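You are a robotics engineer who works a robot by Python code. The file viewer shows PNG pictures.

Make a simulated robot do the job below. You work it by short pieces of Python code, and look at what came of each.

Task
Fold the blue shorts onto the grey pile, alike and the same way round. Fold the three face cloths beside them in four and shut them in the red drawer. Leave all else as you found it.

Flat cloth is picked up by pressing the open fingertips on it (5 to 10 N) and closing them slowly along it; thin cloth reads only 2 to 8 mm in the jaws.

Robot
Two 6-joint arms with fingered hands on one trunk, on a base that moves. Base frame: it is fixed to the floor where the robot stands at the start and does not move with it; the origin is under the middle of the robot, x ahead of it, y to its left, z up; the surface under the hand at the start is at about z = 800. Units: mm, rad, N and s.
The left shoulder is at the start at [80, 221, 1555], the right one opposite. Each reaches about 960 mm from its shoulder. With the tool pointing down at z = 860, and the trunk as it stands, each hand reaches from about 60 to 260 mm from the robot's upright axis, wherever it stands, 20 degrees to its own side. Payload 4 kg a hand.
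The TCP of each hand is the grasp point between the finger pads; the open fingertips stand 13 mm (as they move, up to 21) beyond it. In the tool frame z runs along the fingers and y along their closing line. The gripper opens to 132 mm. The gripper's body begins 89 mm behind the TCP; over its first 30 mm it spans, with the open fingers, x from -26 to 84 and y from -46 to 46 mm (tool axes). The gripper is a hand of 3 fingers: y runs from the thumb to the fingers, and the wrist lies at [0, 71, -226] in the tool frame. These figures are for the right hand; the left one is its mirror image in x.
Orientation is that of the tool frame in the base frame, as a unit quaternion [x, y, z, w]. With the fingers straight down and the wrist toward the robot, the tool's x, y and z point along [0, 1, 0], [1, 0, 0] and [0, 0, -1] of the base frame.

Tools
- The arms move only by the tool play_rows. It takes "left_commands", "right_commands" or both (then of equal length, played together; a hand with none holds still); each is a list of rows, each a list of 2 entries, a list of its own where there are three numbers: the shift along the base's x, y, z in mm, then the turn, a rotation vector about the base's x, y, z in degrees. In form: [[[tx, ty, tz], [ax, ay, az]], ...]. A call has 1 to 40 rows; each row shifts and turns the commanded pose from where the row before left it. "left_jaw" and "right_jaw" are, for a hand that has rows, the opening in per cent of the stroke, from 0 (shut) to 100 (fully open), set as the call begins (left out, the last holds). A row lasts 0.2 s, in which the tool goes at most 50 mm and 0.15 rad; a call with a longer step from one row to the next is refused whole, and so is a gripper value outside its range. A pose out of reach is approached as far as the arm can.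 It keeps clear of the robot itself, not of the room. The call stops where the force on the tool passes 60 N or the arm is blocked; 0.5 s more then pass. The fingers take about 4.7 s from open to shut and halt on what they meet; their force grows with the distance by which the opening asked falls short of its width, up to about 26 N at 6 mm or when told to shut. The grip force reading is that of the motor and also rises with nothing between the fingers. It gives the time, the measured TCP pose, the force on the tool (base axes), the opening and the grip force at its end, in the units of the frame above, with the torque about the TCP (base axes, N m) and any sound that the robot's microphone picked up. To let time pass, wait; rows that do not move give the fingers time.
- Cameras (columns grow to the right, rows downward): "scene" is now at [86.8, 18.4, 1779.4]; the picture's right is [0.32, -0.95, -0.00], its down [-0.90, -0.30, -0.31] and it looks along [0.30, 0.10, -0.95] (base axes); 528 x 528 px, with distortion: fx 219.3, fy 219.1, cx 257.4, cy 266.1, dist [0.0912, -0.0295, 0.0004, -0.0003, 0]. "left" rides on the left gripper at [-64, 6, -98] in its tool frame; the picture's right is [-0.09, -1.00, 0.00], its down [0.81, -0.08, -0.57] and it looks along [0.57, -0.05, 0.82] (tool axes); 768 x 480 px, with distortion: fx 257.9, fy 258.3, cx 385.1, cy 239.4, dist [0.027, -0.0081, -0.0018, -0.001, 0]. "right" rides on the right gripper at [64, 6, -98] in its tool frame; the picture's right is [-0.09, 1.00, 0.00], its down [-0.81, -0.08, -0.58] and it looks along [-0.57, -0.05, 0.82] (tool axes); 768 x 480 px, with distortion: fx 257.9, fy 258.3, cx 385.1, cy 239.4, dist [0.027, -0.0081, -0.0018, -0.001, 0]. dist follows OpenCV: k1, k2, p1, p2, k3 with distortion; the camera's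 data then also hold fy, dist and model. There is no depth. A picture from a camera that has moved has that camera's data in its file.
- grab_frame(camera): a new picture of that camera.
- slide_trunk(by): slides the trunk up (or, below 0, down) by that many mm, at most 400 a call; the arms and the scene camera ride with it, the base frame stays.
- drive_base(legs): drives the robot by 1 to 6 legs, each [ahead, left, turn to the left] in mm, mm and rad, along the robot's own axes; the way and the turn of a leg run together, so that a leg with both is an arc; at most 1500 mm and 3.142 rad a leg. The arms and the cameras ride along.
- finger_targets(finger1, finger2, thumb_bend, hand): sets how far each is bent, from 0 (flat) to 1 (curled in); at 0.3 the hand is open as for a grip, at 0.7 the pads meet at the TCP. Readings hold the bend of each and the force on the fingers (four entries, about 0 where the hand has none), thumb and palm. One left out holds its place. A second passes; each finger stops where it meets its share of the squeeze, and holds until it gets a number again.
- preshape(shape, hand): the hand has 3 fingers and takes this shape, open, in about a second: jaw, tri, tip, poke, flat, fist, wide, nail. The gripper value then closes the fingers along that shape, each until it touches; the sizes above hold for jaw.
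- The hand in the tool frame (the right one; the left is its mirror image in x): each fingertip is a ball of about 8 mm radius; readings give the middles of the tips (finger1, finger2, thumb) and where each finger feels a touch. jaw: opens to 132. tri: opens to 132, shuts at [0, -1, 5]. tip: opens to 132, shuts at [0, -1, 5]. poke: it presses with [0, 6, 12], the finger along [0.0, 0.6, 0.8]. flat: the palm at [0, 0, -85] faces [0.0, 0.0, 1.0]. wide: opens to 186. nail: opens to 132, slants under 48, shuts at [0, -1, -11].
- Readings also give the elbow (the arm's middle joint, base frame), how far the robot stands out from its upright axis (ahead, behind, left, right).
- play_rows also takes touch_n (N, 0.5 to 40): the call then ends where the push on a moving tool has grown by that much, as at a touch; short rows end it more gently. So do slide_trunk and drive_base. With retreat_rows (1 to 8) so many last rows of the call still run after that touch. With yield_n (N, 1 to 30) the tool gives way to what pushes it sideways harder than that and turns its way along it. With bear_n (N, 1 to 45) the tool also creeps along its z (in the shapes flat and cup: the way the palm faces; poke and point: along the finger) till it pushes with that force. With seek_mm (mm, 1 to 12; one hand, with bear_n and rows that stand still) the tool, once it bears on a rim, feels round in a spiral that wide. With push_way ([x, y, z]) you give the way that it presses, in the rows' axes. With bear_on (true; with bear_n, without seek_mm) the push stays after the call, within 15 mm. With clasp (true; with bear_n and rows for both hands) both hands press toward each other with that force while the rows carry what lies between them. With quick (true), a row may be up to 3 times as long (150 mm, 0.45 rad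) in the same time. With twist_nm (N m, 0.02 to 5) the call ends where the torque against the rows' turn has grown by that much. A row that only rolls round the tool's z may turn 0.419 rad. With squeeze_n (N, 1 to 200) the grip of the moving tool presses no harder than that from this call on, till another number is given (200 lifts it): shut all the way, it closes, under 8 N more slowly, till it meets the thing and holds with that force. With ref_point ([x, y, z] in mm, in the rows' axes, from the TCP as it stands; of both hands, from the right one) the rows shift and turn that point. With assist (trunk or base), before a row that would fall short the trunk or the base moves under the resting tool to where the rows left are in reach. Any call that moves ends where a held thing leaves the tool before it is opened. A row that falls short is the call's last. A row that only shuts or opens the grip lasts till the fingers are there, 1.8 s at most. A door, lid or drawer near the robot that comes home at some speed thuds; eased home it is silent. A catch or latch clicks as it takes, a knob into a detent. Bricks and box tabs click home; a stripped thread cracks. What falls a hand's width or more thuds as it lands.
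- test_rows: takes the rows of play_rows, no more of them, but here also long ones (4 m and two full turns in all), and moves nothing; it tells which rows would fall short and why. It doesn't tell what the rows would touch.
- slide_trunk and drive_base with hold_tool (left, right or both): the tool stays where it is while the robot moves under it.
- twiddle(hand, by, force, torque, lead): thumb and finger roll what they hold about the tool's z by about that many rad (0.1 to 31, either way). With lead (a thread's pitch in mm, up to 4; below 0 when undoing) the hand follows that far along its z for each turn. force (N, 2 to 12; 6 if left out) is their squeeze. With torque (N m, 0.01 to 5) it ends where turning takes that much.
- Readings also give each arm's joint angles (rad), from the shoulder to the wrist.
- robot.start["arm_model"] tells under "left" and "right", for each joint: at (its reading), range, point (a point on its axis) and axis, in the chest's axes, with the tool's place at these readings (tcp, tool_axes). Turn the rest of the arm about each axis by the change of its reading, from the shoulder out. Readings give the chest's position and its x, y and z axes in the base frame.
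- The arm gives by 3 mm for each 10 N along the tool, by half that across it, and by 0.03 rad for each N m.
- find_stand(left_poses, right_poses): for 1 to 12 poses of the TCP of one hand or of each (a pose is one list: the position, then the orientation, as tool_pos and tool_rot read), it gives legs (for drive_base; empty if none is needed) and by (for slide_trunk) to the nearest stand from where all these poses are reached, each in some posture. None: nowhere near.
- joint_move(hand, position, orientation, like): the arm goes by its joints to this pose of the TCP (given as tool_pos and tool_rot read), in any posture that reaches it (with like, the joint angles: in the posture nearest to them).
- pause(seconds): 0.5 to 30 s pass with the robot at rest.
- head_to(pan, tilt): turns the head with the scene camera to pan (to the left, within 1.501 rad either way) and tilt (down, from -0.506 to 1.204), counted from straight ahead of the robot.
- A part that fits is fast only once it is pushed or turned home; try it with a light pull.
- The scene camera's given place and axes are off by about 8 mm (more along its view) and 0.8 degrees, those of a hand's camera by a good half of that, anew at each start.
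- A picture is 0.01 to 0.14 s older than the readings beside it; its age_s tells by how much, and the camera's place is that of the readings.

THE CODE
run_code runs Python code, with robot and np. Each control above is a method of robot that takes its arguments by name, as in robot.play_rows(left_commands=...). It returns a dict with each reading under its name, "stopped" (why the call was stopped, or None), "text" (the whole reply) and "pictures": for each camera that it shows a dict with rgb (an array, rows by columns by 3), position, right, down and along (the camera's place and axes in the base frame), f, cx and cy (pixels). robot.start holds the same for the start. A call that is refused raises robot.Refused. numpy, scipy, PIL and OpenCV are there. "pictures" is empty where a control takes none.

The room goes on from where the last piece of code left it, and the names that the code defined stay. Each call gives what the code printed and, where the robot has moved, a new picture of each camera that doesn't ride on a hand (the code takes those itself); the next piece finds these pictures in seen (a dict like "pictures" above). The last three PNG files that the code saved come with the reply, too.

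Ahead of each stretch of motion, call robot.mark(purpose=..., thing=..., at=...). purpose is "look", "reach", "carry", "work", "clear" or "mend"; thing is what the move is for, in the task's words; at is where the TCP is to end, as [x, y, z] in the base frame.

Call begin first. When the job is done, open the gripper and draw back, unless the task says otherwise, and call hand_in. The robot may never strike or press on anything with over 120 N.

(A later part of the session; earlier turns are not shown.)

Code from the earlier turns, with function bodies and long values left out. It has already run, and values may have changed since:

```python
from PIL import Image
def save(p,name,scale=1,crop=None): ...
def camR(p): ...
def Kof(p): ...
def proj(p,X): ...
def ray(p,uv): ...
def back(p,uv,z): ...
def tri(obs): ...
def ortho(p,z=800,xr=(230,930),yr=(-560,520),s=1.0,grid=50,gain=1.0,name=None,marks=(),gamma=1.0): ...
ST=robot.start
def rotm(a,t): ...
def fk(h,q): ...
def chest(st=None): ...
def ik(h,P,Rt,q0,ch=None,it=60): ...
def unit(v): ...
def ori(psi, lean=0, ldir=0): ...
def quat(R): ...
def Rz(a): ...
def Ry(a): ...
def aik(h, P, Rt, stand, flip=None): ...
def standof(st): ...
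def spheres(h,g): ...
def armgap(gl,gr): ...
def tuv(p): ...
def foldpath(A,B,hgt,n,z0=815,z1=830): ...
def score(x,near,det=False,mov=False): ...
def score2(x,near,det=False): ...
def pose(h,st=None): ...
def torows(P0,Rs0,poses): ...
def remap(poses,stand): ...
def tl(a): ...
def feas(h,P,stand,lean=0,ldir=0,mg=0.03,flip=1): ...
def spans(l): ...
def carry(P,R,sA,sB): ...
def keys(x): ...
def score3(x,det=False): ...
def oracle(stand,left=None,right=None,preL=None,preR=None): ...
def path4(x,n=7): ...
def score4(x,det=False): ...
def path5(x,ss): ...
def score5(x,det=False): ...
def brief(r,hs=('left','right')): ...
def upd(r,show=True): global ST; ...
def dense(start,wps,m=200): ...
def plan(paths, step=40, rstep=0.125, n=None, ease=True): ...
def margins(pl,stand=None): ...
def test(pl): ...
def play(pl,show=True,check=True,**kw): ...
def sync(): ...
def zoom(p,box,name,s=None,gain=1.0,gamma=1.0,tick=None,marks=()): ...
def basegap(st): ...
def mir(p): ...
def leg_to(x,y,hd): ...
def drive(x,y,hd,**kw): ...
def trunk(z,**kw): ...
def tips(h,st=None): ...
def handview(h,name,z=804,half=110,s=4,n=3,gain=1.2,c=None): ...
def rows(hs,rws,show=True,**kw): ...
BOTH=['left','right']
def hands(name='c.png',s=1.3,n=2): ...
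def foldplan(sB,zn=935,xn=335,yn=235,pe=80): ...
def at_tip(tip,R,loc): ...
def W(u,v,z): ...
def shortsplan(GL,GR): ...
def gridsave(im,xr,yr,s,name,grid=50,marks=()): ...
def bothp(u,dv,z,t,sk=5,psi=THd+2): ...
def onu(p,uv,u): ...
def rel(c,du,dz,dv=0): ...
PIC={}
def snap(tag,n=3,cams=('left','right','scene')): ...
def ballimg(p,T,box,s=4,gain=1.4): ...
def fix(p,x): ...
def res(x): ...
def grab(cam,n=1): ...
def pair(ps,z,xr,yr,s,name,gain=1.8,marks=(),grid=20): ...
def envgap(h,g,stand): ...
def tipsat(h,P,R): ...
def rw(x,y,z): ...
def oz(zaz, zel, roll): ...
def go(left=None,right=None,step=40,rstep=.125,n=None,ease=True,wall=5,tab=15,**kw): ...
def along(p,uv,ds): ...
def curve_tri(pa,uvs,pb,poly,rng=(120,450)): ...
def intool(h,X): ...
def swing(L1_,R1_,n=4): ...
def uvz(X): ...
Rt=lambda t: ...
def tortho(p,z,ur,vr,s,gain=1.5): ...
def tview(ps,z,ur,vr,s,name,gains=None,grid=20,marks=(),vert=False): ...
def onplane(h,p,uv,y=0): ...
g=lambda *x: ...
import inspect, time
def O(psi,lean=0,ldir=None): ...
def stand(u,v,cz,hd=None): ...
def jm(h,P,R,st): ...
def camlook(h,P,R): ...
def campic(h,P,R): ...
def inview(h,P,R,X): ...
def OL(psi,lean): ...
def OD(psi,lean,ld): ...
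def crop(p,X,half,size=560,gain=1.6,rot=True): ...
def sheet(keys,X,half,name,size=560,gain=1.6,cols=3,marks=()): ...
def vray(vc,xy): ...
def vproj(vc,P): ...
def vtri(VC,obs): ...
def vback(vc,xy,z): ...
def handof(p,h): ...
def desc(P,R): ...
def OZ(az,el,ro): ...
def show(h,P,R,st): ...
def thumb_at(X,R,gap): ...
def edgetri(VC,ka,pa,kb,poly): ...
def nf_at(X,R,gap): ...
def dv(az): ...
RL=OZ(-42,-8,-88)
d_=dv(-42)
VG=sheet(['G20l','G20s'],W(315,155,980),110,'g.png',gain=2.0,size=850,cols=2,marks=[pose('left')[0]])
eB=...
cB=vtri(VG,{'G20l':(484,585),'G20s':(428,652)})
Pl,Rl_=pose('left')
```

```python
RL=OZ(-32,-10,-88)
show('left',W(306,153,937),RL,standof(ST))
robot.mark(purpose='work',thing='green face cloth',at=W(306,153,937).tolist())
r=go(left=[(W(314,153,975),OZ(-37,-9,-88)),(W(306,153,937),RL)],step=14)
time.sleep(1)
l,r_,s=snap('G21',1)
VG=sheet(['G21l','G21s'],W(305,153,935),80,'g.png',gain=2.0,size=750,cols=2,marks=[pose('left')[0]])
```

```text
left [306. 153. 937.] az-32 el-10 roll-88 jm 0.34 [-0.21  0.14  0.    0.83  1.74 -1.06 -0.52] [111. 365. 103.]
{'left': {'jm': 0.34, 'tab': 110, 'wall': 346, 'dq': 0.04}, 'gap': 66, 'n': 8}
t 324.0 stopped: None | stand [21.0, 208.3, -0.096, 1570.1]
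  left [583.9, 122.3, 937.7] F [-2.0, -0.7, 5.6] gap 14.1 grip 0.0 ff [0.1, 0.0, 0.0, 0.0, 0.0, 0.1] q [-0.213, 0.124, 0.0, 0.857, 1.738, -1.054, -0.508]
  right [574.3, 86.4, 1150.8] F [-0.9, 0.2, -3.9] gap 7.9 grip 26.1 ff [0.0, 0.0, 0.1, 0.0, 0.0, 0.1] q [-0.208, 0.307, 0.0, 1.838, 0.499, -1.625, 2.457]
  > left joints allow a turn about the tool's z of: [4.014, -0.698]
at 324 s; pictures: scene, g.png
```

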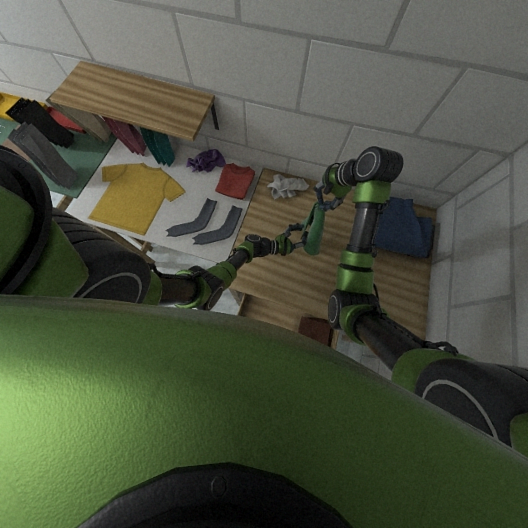

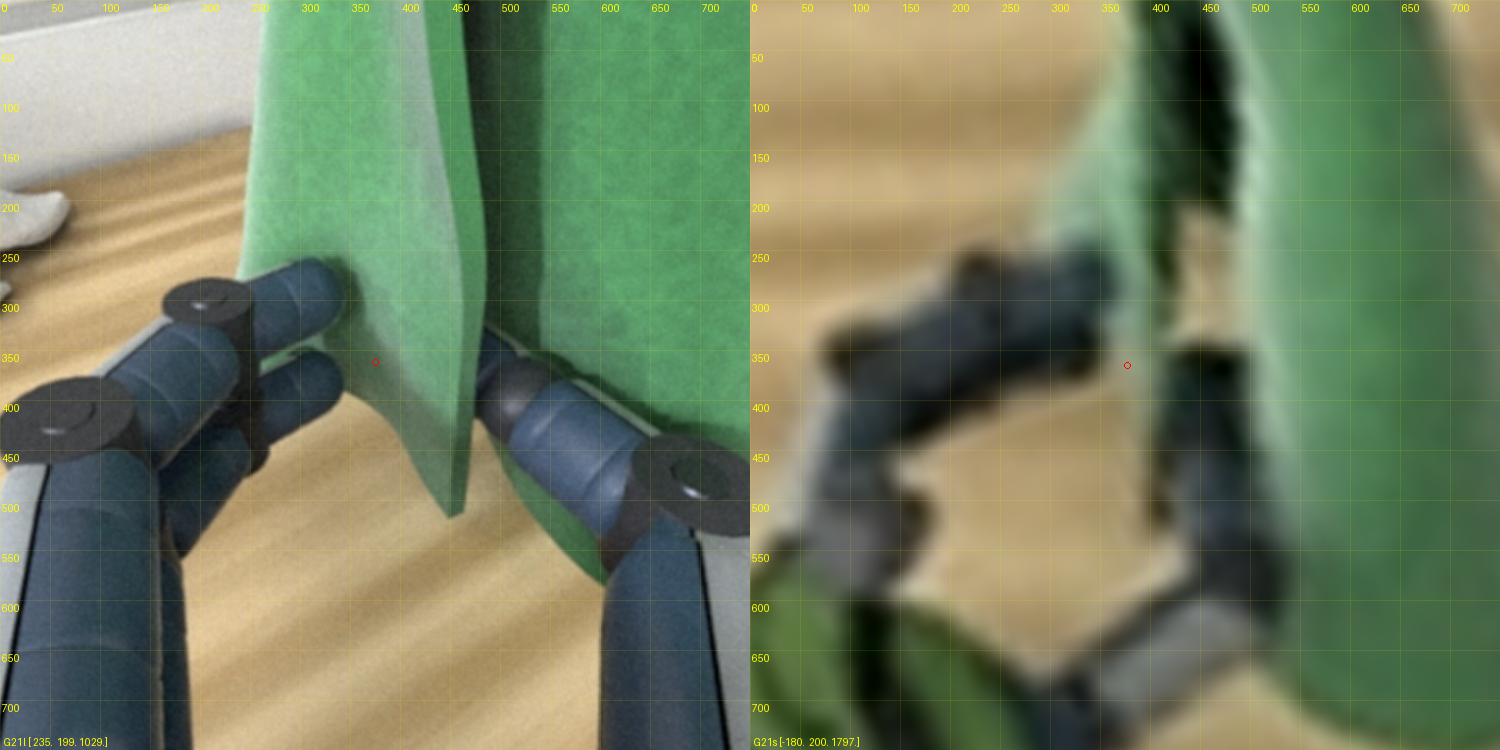

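```python
cB=vtri(VG,{'G21l':(457,516),'G21s':(408,533)})
Pl,Rl_=pose('left');print(np.round(Rl_.T@(cB-Pl)))
# bottom edge where it crosses the plane of the pinch
for px in [(400,432),(345,393)]:
    d=vray(VG['G21l'],px);p0=VG['G21l']['pos'];n=dv(80);t=((cB-p0)@n)/(d@n);X=p0+d*t;print(uvz(X),np.round(Rl_.T@(X-Pl)))
```

```text
[279. 148. 910.] [array([-0., -2.]), array([-1.,  2.])]
[ 30. -19. -16.]
[308. 143. 904.] [32. -8. 12.]
[350. 136. 873.] [56.  7. 56.]
at 324 s; pictures: none, as the robot has not moved
```

```python
robot.mark(purpose='reach',thing='green face cloth',at=pose('left')[0].tolist())
r=rows(['left'],[[[0,0,0],[0,0,0]]]*2,left_jaw=0)
Lg=(W(166,290,1135),O(0,62)); Rg_=(W(176,68,1114),O(0,62))
L,R_=swing(Lg,Rg_,n=5)
for a,b in zip(L,R_): show('left',*a,standof(ST)); show('right',*b,standof(ST)); print(round(np.linalg.norm(a[0]-b[0])))
pl=plan({'left':L,'right':R_},step=30,rstep=.11);print(margins(pl));print(test(pl))
```

```text
t 325.9 stopped: None | stand [20.8, 208.3, -0.096, 1570.1]
  left [583.5, 122.2, 937.8] F [-1.8, -0.6, 5.9] gap 0.0 grip 26.0 ff [0.0, 0.0, 0.0, 0.1, 0.0, 0.0] q [-0.213, 0.122, 0.0, 0.857, 1.737, -1.054, -0.506]
  right [574.2, 86.4, 1150.8] F [-1.1, 0.2, -4.4] gap 7.9 grip 25.5 ff [0.0, 0.0, 0.0, 0.0, 0.1, 0.0] q [-0.208, 0.305, 0.0, 1.838, 0.499, -1.625, 2.457]
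  > left joints allow a turn about the tool's z of: [4.014, -0.698]
left [277. 192. 963.] az-29 el-17 roll-72 jm 1.01 [-0.17 -0.09  0.    1.34  1.27 -1.   -0.16] [152. 394.  86.]
right [ 275.   93. 1157.] az-49 el-75 roll49 jm 0.21 [-0.25  0.24  0.    1.96  0.43 -1.79  2.09] [353. 355. 111.]
217
left [249. 228. 998.] az-24 el-23 roll-56 jm 0.87 [-0.16 -0.23  0.    1.69  0.85 -1.07  0.09] [198. 422.  76.]
right [ 251.   76. 1155.] az-38 el-61 roll38 jm 0.11 [-0.31  0.13  0.    2.09  0.31 -1.9   1.68] [347. 356.  97.]
219
left [ 221.  257. 1039.] az-17 el-27 roll-38 jm 0.59 [-0.22 -0.33  0.    1.98  0.48 -1.2   0.28] [247. 450.  79.]
right [ 226.   64. 1145.] az-27 el-48 roll27 jm 0.11 [-0.37 -0.04  0.    2.21  0.14 -1.89  1.25] [354. 356.  87.]
220
left [ 194.  278. 1086.] az-9 el-29 roll-19 jm 0.37 [-0.35 -0.39  0.    2.2   0.13 -1.38  0.41] [298. 478.  87.]
right [ 201.   61. 1131.] az-14 el-37 roll14 jm 0.24 [-0.43 -0.23  0.    2.28 -0.03 -1.77  0.84] [358. 336.  86.]
222
left [ 166.  290. 1135.] az-0 el-28 roll0 jm 0.21 [-0.55 -0.4   0.    2.36 -0.2  -1.62  0.51] [346. 505.  94.]
right [ 176.   68. 1114.] az-0 el-28 roll-0 jm 0.27 [-0.49 -0.41  0.    2.3  -0.18 -1.55  0.46] [325. 303.  95.]
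223
{'left': {'jm': 0.21, 'tab': 115, 'wall': 368, 'dq': 0.12}, 'right': {'jm': 0.1, 'tab': 324, 'wall': 302, 'dq': 0.1}, 'gap': 39, 'n': 23}
every row is in reach
at 326 s; pictures: scene
```

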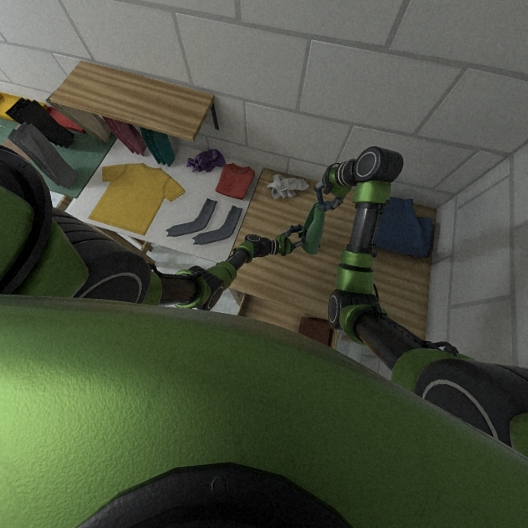

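```python
PIC['G22l']=grab('left',1); zoom(PIC['G22l'],(280,130,520,350),'l.png',s=4,gain=1.8)
robot.mark(purpose='work',thing='green face cloth',at=Lg[0].tolist())
r=play(pl,check=False)
time.sleep(1)
l,r_,s=snap('G23',2)
def both(l,r_,name,sc=1.2,g=1.4):
    Image.fromarray(np.hstack([np.array(Image.fromarray(np.clip(p['rgb']*g,0,255).astype(np.uint8)).resize((int(768*sc),int(480*sc)),Image.BICUBIC)) for p in (l,r_)])).save(name)
both(l,r_,'c.png')
zoom(s,(220,170,370,300),'s.png',s=7,gain=1.6)
```

```text
t 331.3 stopped: None | stand [18.2, 208.5, -0.096, 1570.1]
  left [458.1, 273.1, 1135.6] F [0.8, -2.8, 2.6] gap 0.0 grip 26.0 ff [0.0, 0.0, 0.0, 0.0, 0.0, 0.1] q [-0.548, -0.408, 0.0, 2.363, -0.197, -1.623, 0.51]
  right [445.6, 51.6, 1115.2] F [0.3, 0.4, -0.4] gap 6.3 grip 25.8 ff [0.0, 0.0, 0.0, 0.1, 0.0, 0.0] q [-0.496, -0.408, 0.0, 2.304, -0.176, -1.553, 0.463]
  > left joints allow a turn about the tool's z of: [3.84, -2.094]
  > right joints allow a turn about the tool's z of: [2.094, -3.665]
at 332 s; pictures: scene, l.png, c.png, s.png
```

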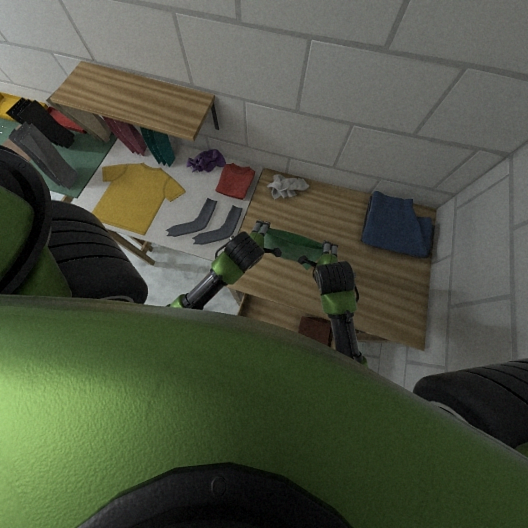

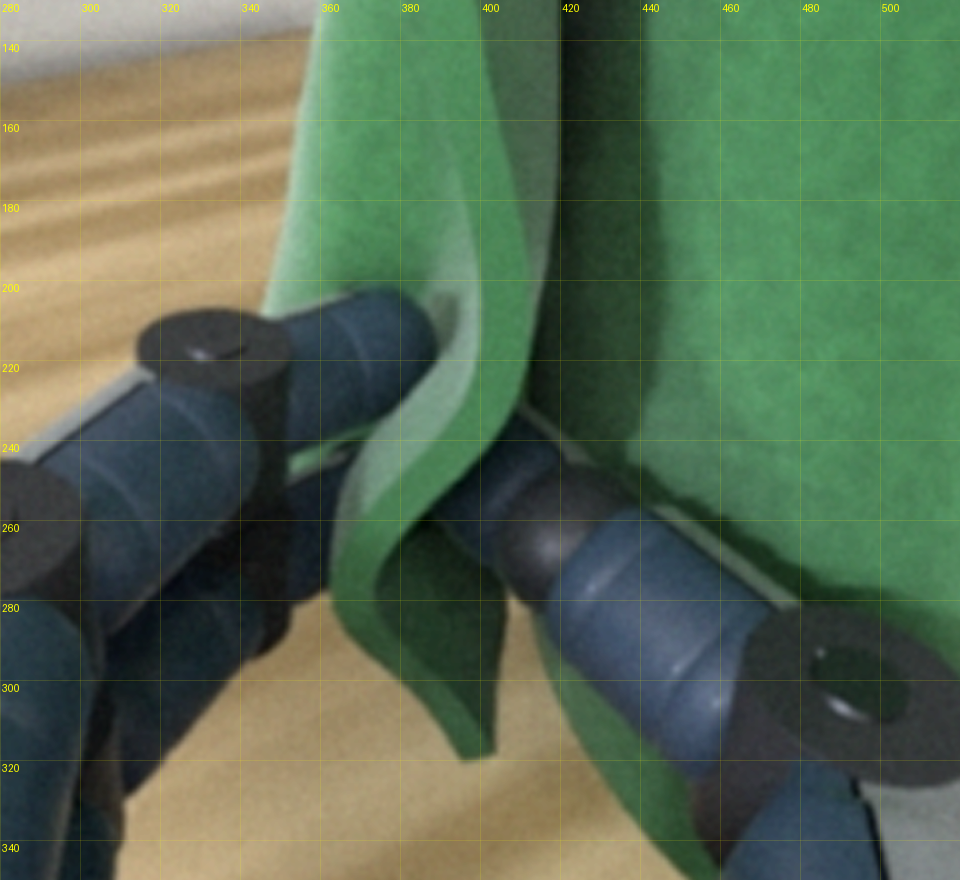

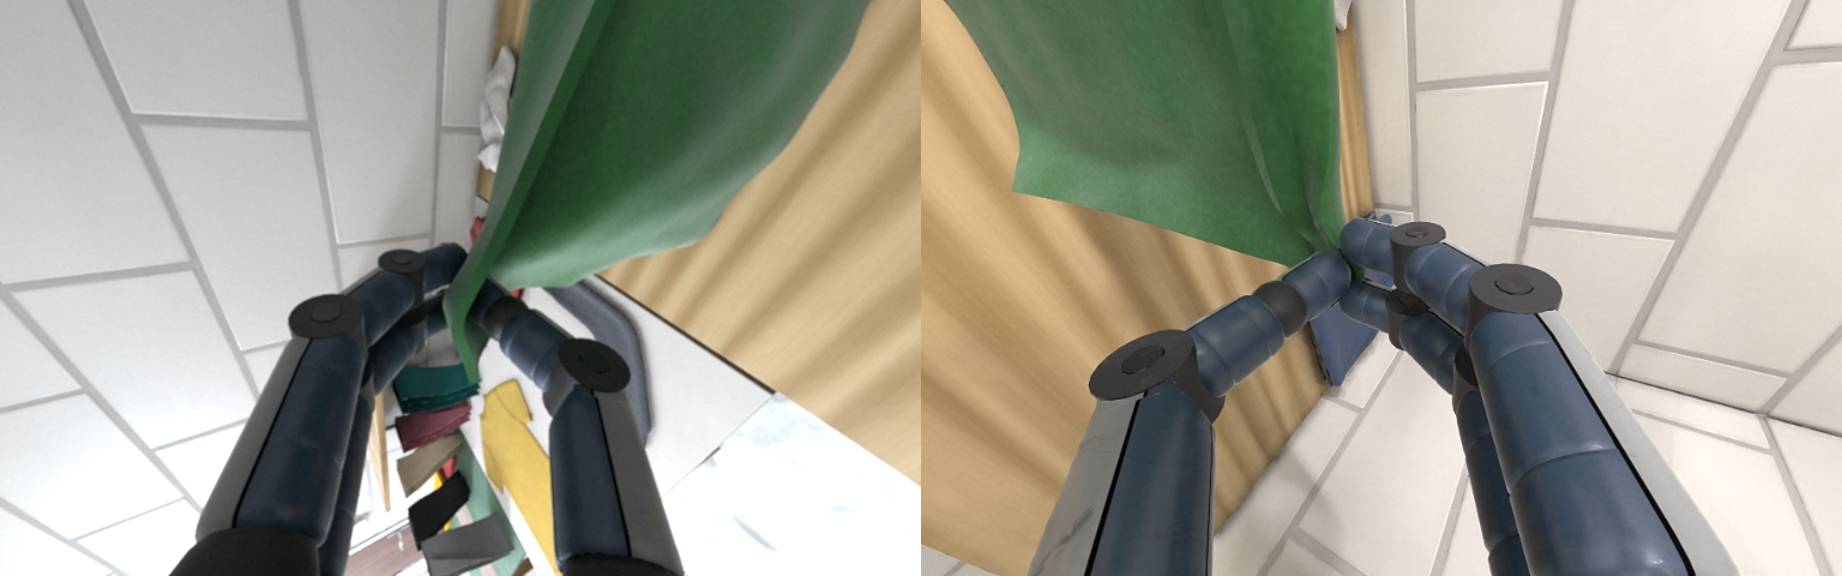

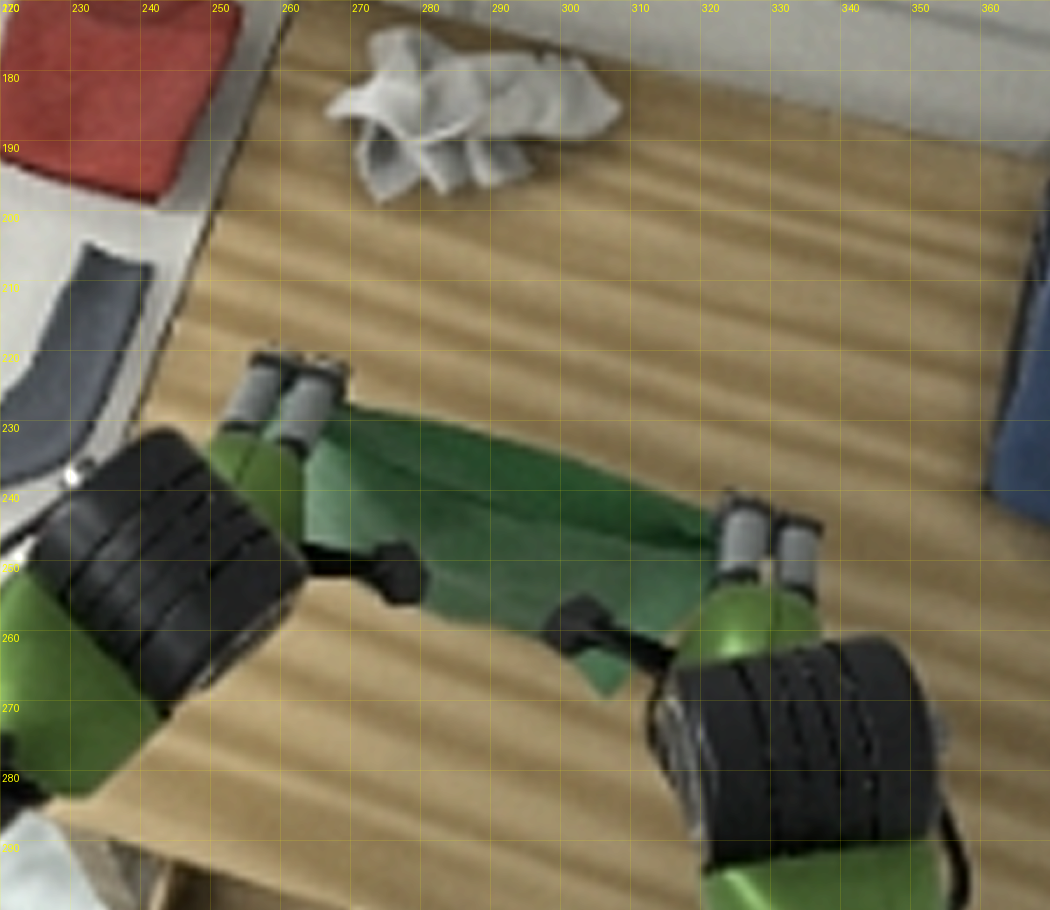

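```python
l,r_,s=snap('G24',2)
VG=sheet(['G24l','G24r','G24s'],W(185,180,960),210,'g.png',gain=1.7,size=640,cols=3)
X,e=tri([(PIC['G23r'],np.array([77,158.])),(PIC['G23s'],np.array([306.5,269.5]))]);print(uvz(X),e)
for k in ['b15','b16','b17']:
    print(k,desc(*handof(PIC[k+'l'],'left')))
tview([PIC['b15s'],PIC['b16s'],PIC['b17s'],PIC['b18l']],805,(120,440),(-70,280),1.4,'t.png',gains=[1.6]*4)
```

```text
[153.  88. 894.] [array([1.1, 1. ]), array([-0.2, -0. ])]
b15 [358. 216. 939.] az0 el-40 roll-0
b16 [217. 202. 836.] az0 el-35 roll0
b17 [146. 202. 881.] az1 el-35 roll0
at 332 s; pictures: g.png, t.png
```

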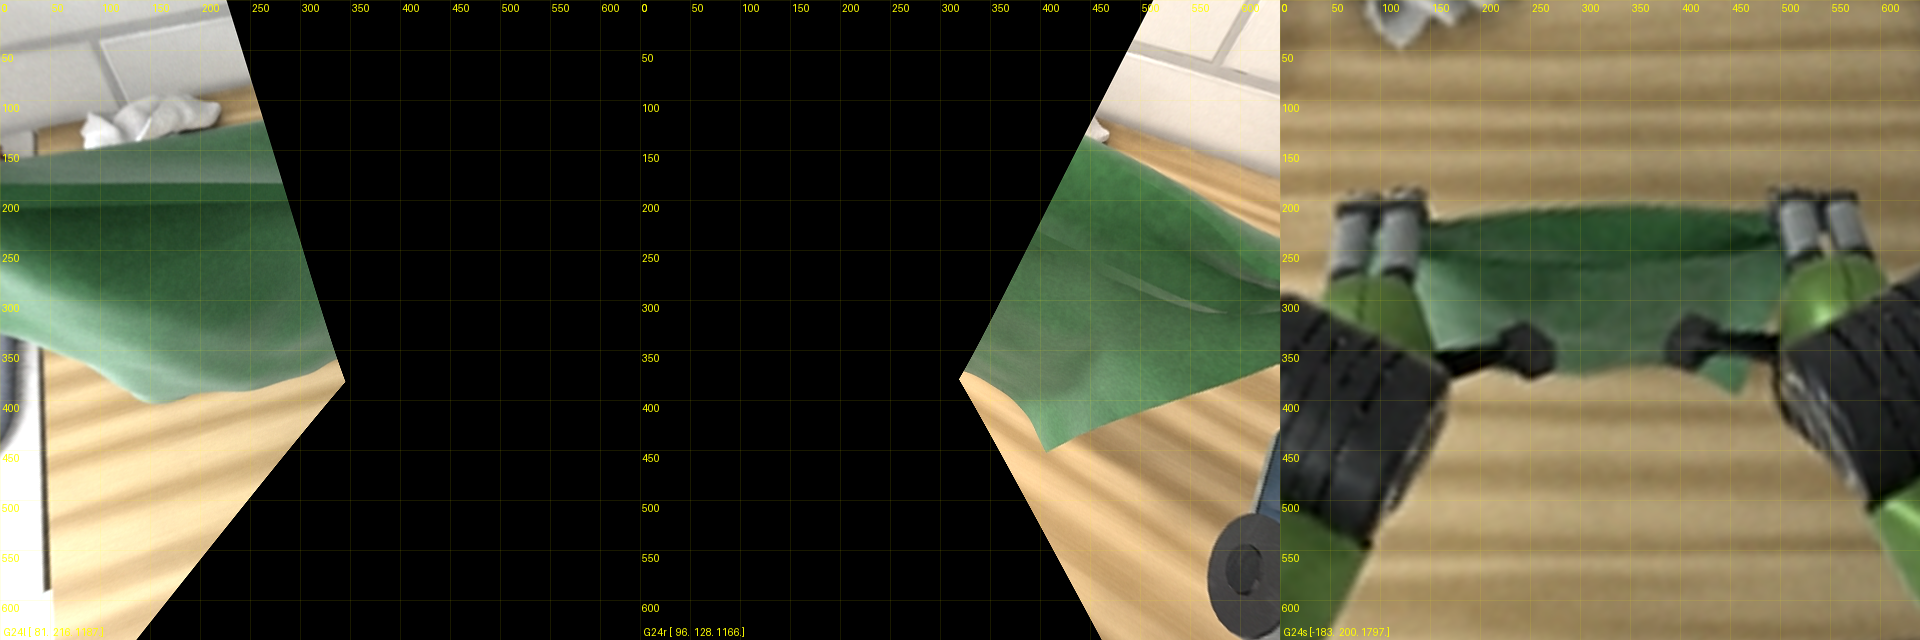

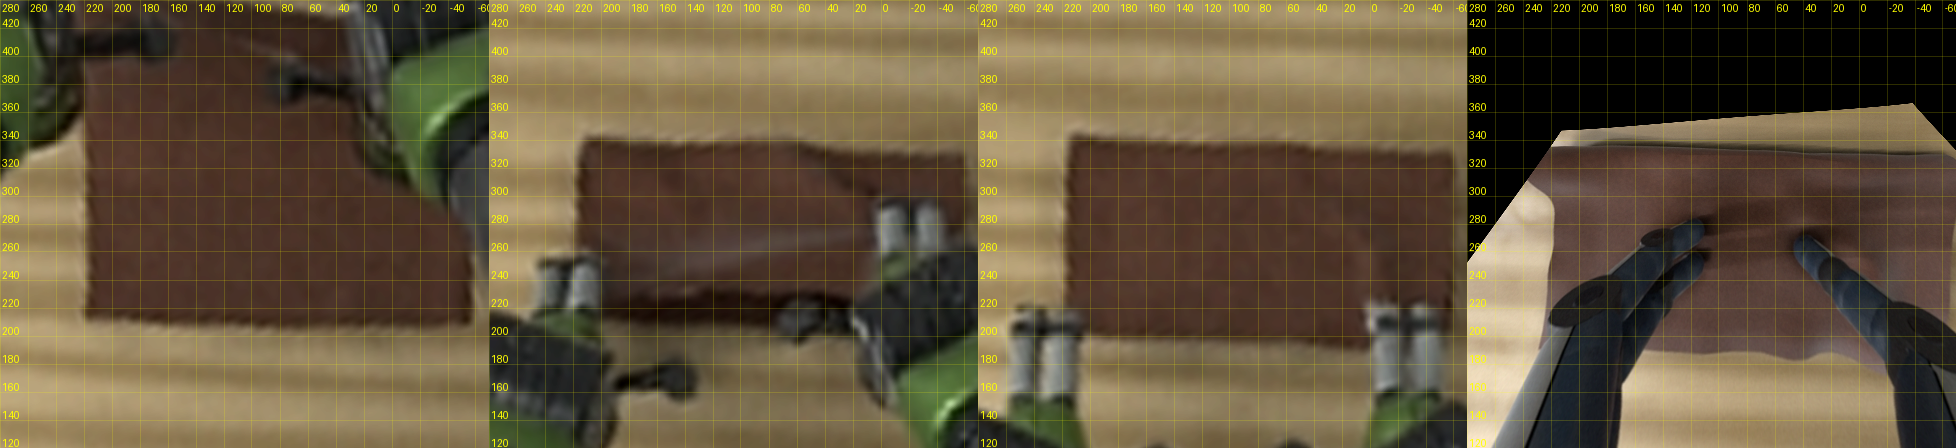

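```python
vL,vR=289,70
wp=[(172,1078,62),(232,1030,58),(298,984,54),(362,940,50)]
L=[(W(u,vL,z),O(0,t)) for u,z,t in wp]; R_=[(W(u+8,vR,z-22),O(0,t)) for u,z,t in wp]
robot.mark(purpose='work',thing='green face cloth',at=L[-1][0].tolist())
r=go(left=L,right=R_,step=24)
l,r_,s=snap('G25',3)
tview([s],805,(120,480),(0,380),2.4,'t.png',gains=[1.6])
both(l,r_,'c.png')
```

```text
{'left': {'jm': 0.24, 'tab': 172, 'wall': 308, 'dq': 0.1}, 'right': {'jm': 0.3, 'tab': 150, 'wall': 300, 'dq': 0.1}, 'gap': 37, 'n': 15}
t 336.1 stopped: None | stand [20.6, 208.2, -0.096, 1570.1]
  left [652.5, 253.5, 940.9] F [0.0, -1.6, 3.1] gap 0.0 grip 26.4 ff [0.0, 0.1, 0.0, 0.0, 0.1, 0.0] q [-0.265, 0.154, 0.0, 1.34, -0.049, -1.321, 0.279]
  right [638.2, 34.8, 919.2] F [-0.4, 0.1, -1.3] gap 6.3 grip 26.2 ff [0.1, 0.1, 0.0, 0.0, 0.1, 0.0] q [-0.251, 0.185, 0.0, 1.234, -0.049, -1.246, 0.257]
  > left joints allow a turn about the tool's z of: [3.316, -2.269]
  > right joints allow a turn about the tool's z of: [2.618, -3.316]
at 336 s; pictures: scene, t.png, c.png
```

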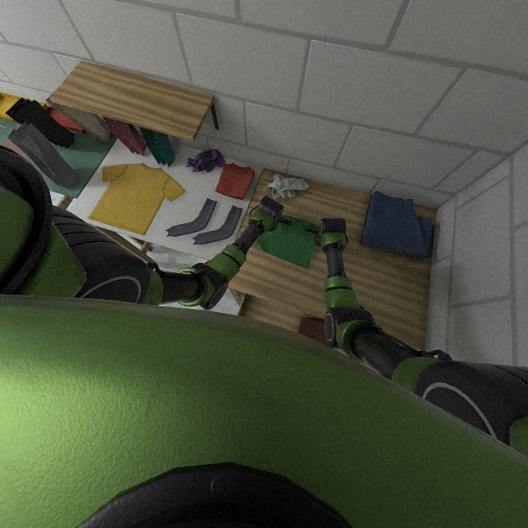

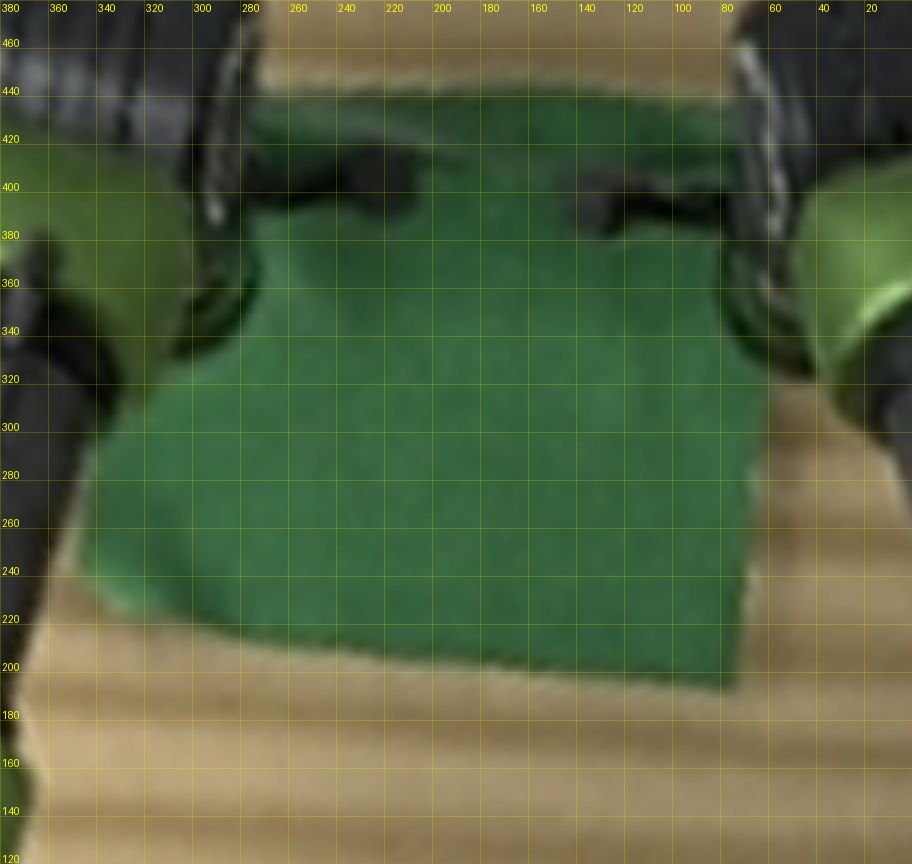

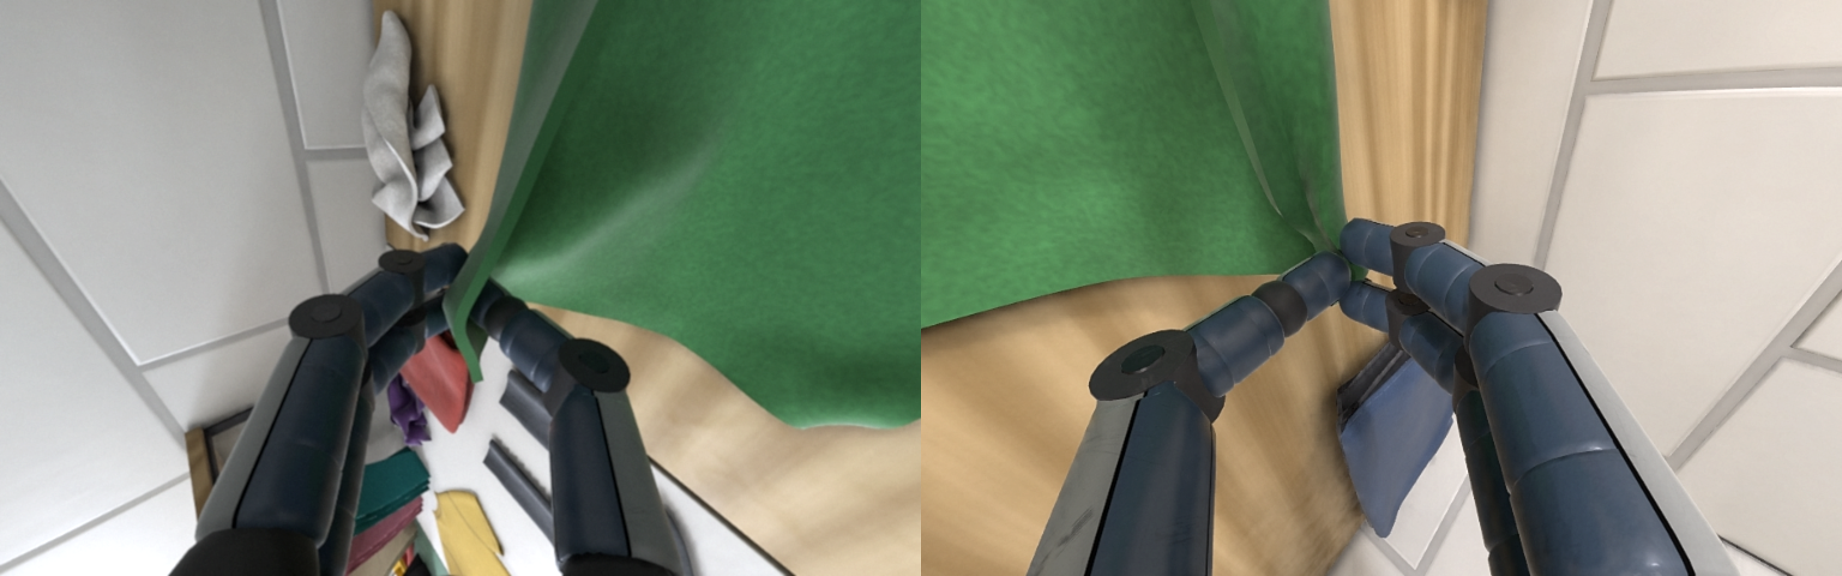

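```python
r=go(left=[(W(405,vL+4,938),O(0,50))],right=[(W(413,vR+4,914),O(0,50))],n=4)
l,r_,s=snap('G26',3)
tview([s],805,(120,480),(0,380),2.4,'t.png',gains=[1.6])
both(l,r_,'c.png')
```

```text
{'left': {'jm': 0.7, 'tab': 170, 'wall': 265, 'dq': 0.06}, 'right': {'jm': 0.54, 'tab': 146, 'wall': 257, 'dq': 0.07}, 'gap': 38, 'n': 4}
t 337.6 stopped: None | stand [21.4, 208.2, -0.096, 1570.1]
  left [696.3, 253.2, 938.0] F [0.1, -2.3, 1.8] gap 0.0 grip 25.8 ff [0.1, 0.0, 0.0, 0.0, 0.0, 0.0] q [-0.234, 0.278, 0.0, 1.166, -0.044, -1.269, 0.248]
  right [681.5, 34.6, 914.3] F [-0.4, 0.1, -1.1] gap 6.3 grip 25.9 ff [0.1, 0.0, 0.0, 0.0, 0.0, 0.0] q [-0.239, 0.325, 0.0, 1.025, -0.047, -1.176, 0.246]
  > left joints allow a turn about the tool's z of: [3.316, -2.443]
  > right joints allow a turn about the tool's z of: [2.618, -3.316]
at 338 s; pictures: scene, t.png, c.png
```

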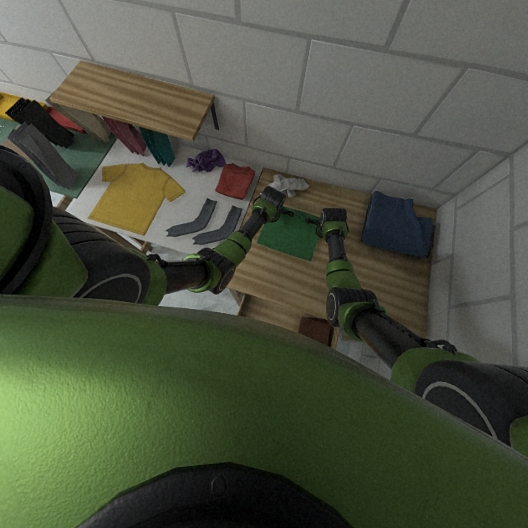

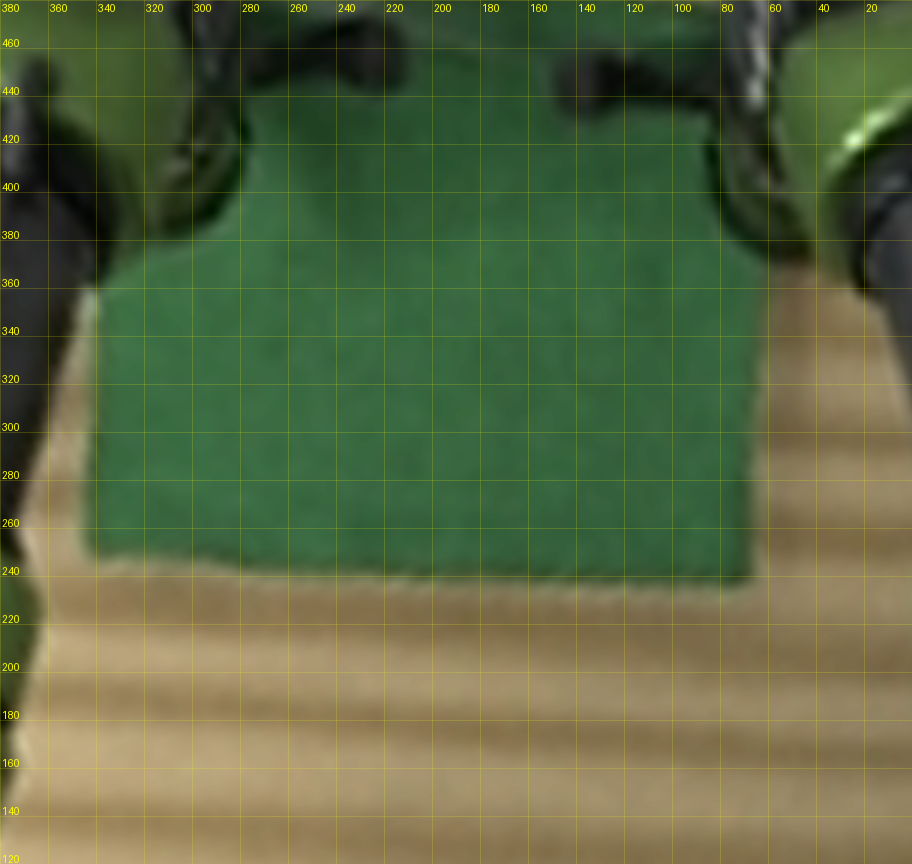

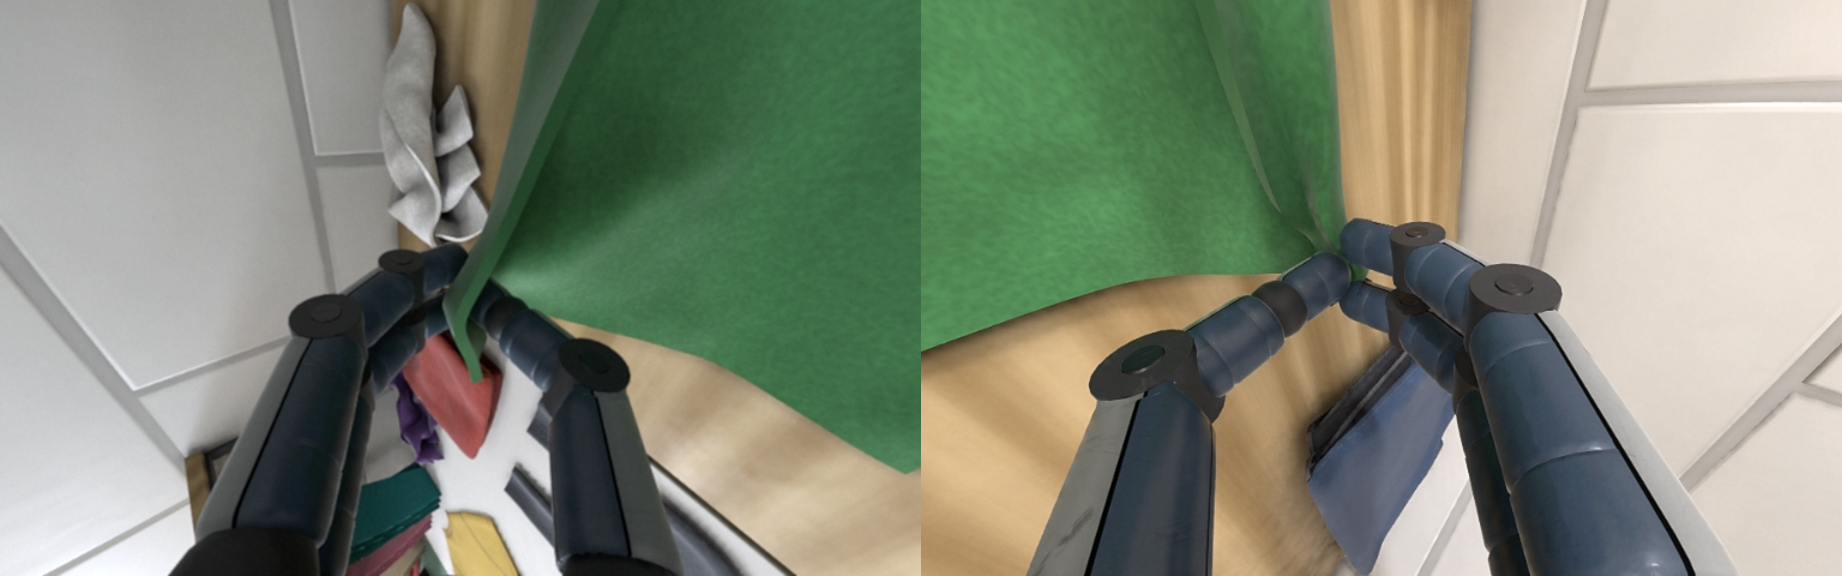

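```python
L=[(W(386,300,926),O(-1,52)),(W(346,308,900),O(-2,54)),(W(303,313,866),O(-2,55)),(W(273,315,836),O(-2,55))]
R_=[(W(393,80,904),O(-1,52)),(W(354,87,883),O(-2,54)),(W(313,91,857),O(-2,55)),(W(285,93,835),O(-2,55))]
robot.mark(purpose='work',thing='green face cloth',at=L[-1][0].tolist())
r=go(left=L,right=R_,step=22)
l,r_,s=snap('G27',3)
tview([s],815,(160,440),(10,390),2.6,'t.png',gains=[1.8])
both(l,r_,'c.png')
```

```text
{'left': {'jm': 0.76, 'tab': 59, 'wall': 272, 'dq': 0.05}, 'right': {'jm': 0.58, 'tab': 58, 'wall': 265, 'dq': 0.04}, 'gap': 38, 'n': 10}
t 340.1 stopped: None | stand [19.9, 208.5, -0.096, 1570.1]
  left [566.6, 287.8, 835.9] F [1.1, -2.4, 2.6] gap 0.0 grip 26.3 ff [0.0, 0.0, 0.0, 0.0, 0.0, 0.0] q [-0.258, -0.035, 0.0, 1.201, -0.072, -0.913, 0.267]
  right [556.6, 65.8, 836.3] F [0.1, 0.2, -0.3] gap 6.3 grip 26.4 ff [0.0, 0.0, 0.0, 0.1, 0.1, 0.1] q [-0.398, 0.047, 0.0, 1.108, -0.138, -0.922, 0.496]
  > left joints allow a turn about the tool's z of: [3.142, -2.443]
  > right joints allow a turn about the tool's z of: [2.269, -3.491]
at 340 s; pictures: scene, t.png, c.png
```

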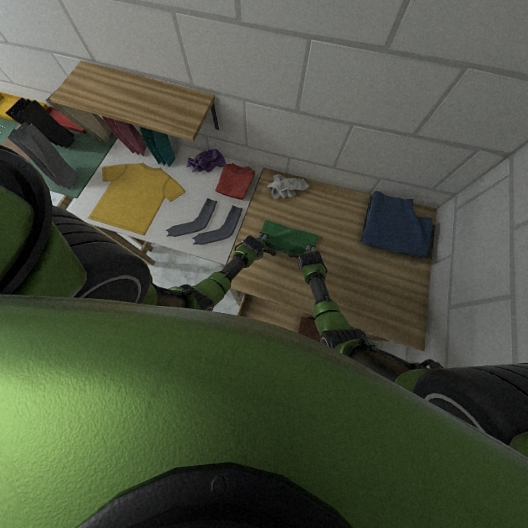

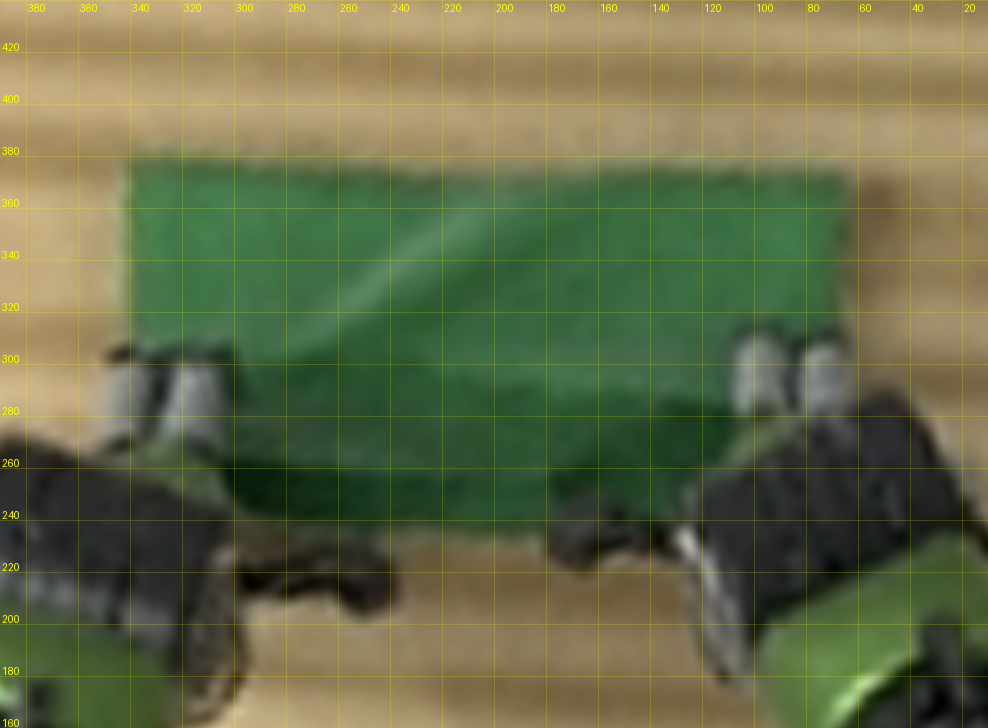

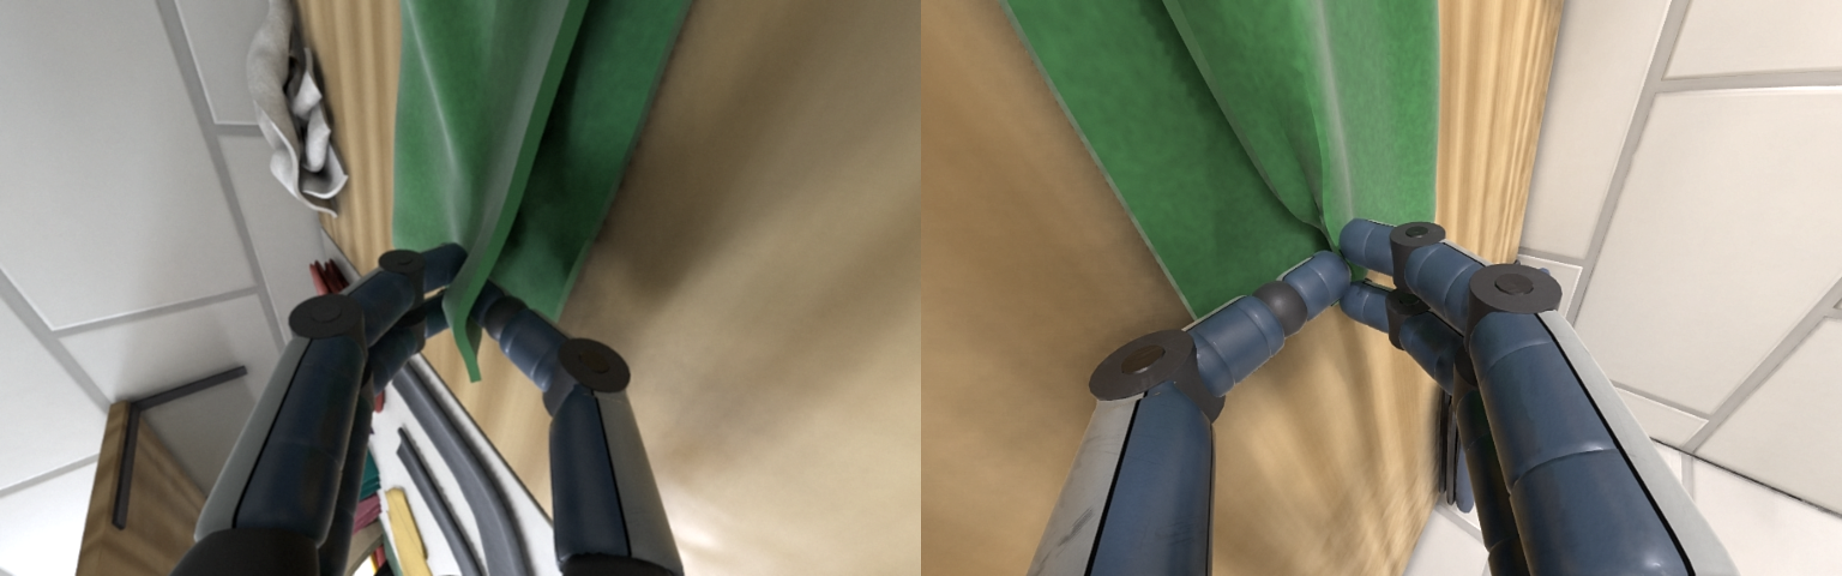

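```python
robot.mark(purpose='clear',thing='green face cloth',at=W(195,315,880).tolist())
rows(BOTH,[[[0,0,0],[0,0,0]]]*3,show=False,left_jaw=24,right_jaw=24)
r=go(left=[(W(240,315,846),O(-2,55)),(W(195,315,880),O(-2,52))],right=[(W(245,90,845),O(-2,55)),(W(195,80,880),O(-2,52))],step=24)
l,r_,s=snap('G28',3)
tview([l,r_,s],812,(180,420),(30,380),1.8,'t.png',gains=[1.6,1.4,1.8])
both(l,r_,'c.png')
```

```text
{'left': {'jm': 0.88, 'tab': 60, 'wall': 405, 'dq': 0.07}, 'right': {'jm': 0.75, 'tab': 60, 'wall': 336, 'dq': 0.08}, 'gap': 39, 'n': 7}
t 343.4 stopped: None | stand [18.4, 208.5, -0.096, 1570.1]
  left [489.0, 295.7, 880.3] F [0.9, -2.2, 2.5] gap 31.0 grip 0.1 ff [0.0, 0.0, 0.0, 0.0, 0.0, 0.0] q [-0.33, -0.265, 0.0, 1.58, -0.073, -1.115, 0.326]
  right [466.0, 61.4, 879.9] F [-0.1, 0.1, -1.1] gap 31.8 grip 0.0 ff [0.1, 0.0, 0.0, 0.0, 0.0, 0.1] q [-0.463, -0.227, 0.0, 1.546, -0.108, -1.133, 0.527]
  > left joints allow a turn about the tool's z of: [3.316, -2.443]
  > right joints allow a turn about the tool's z of: [1.92, -3.665]
at 343 s; pictures: scene, t.png, c.png
```

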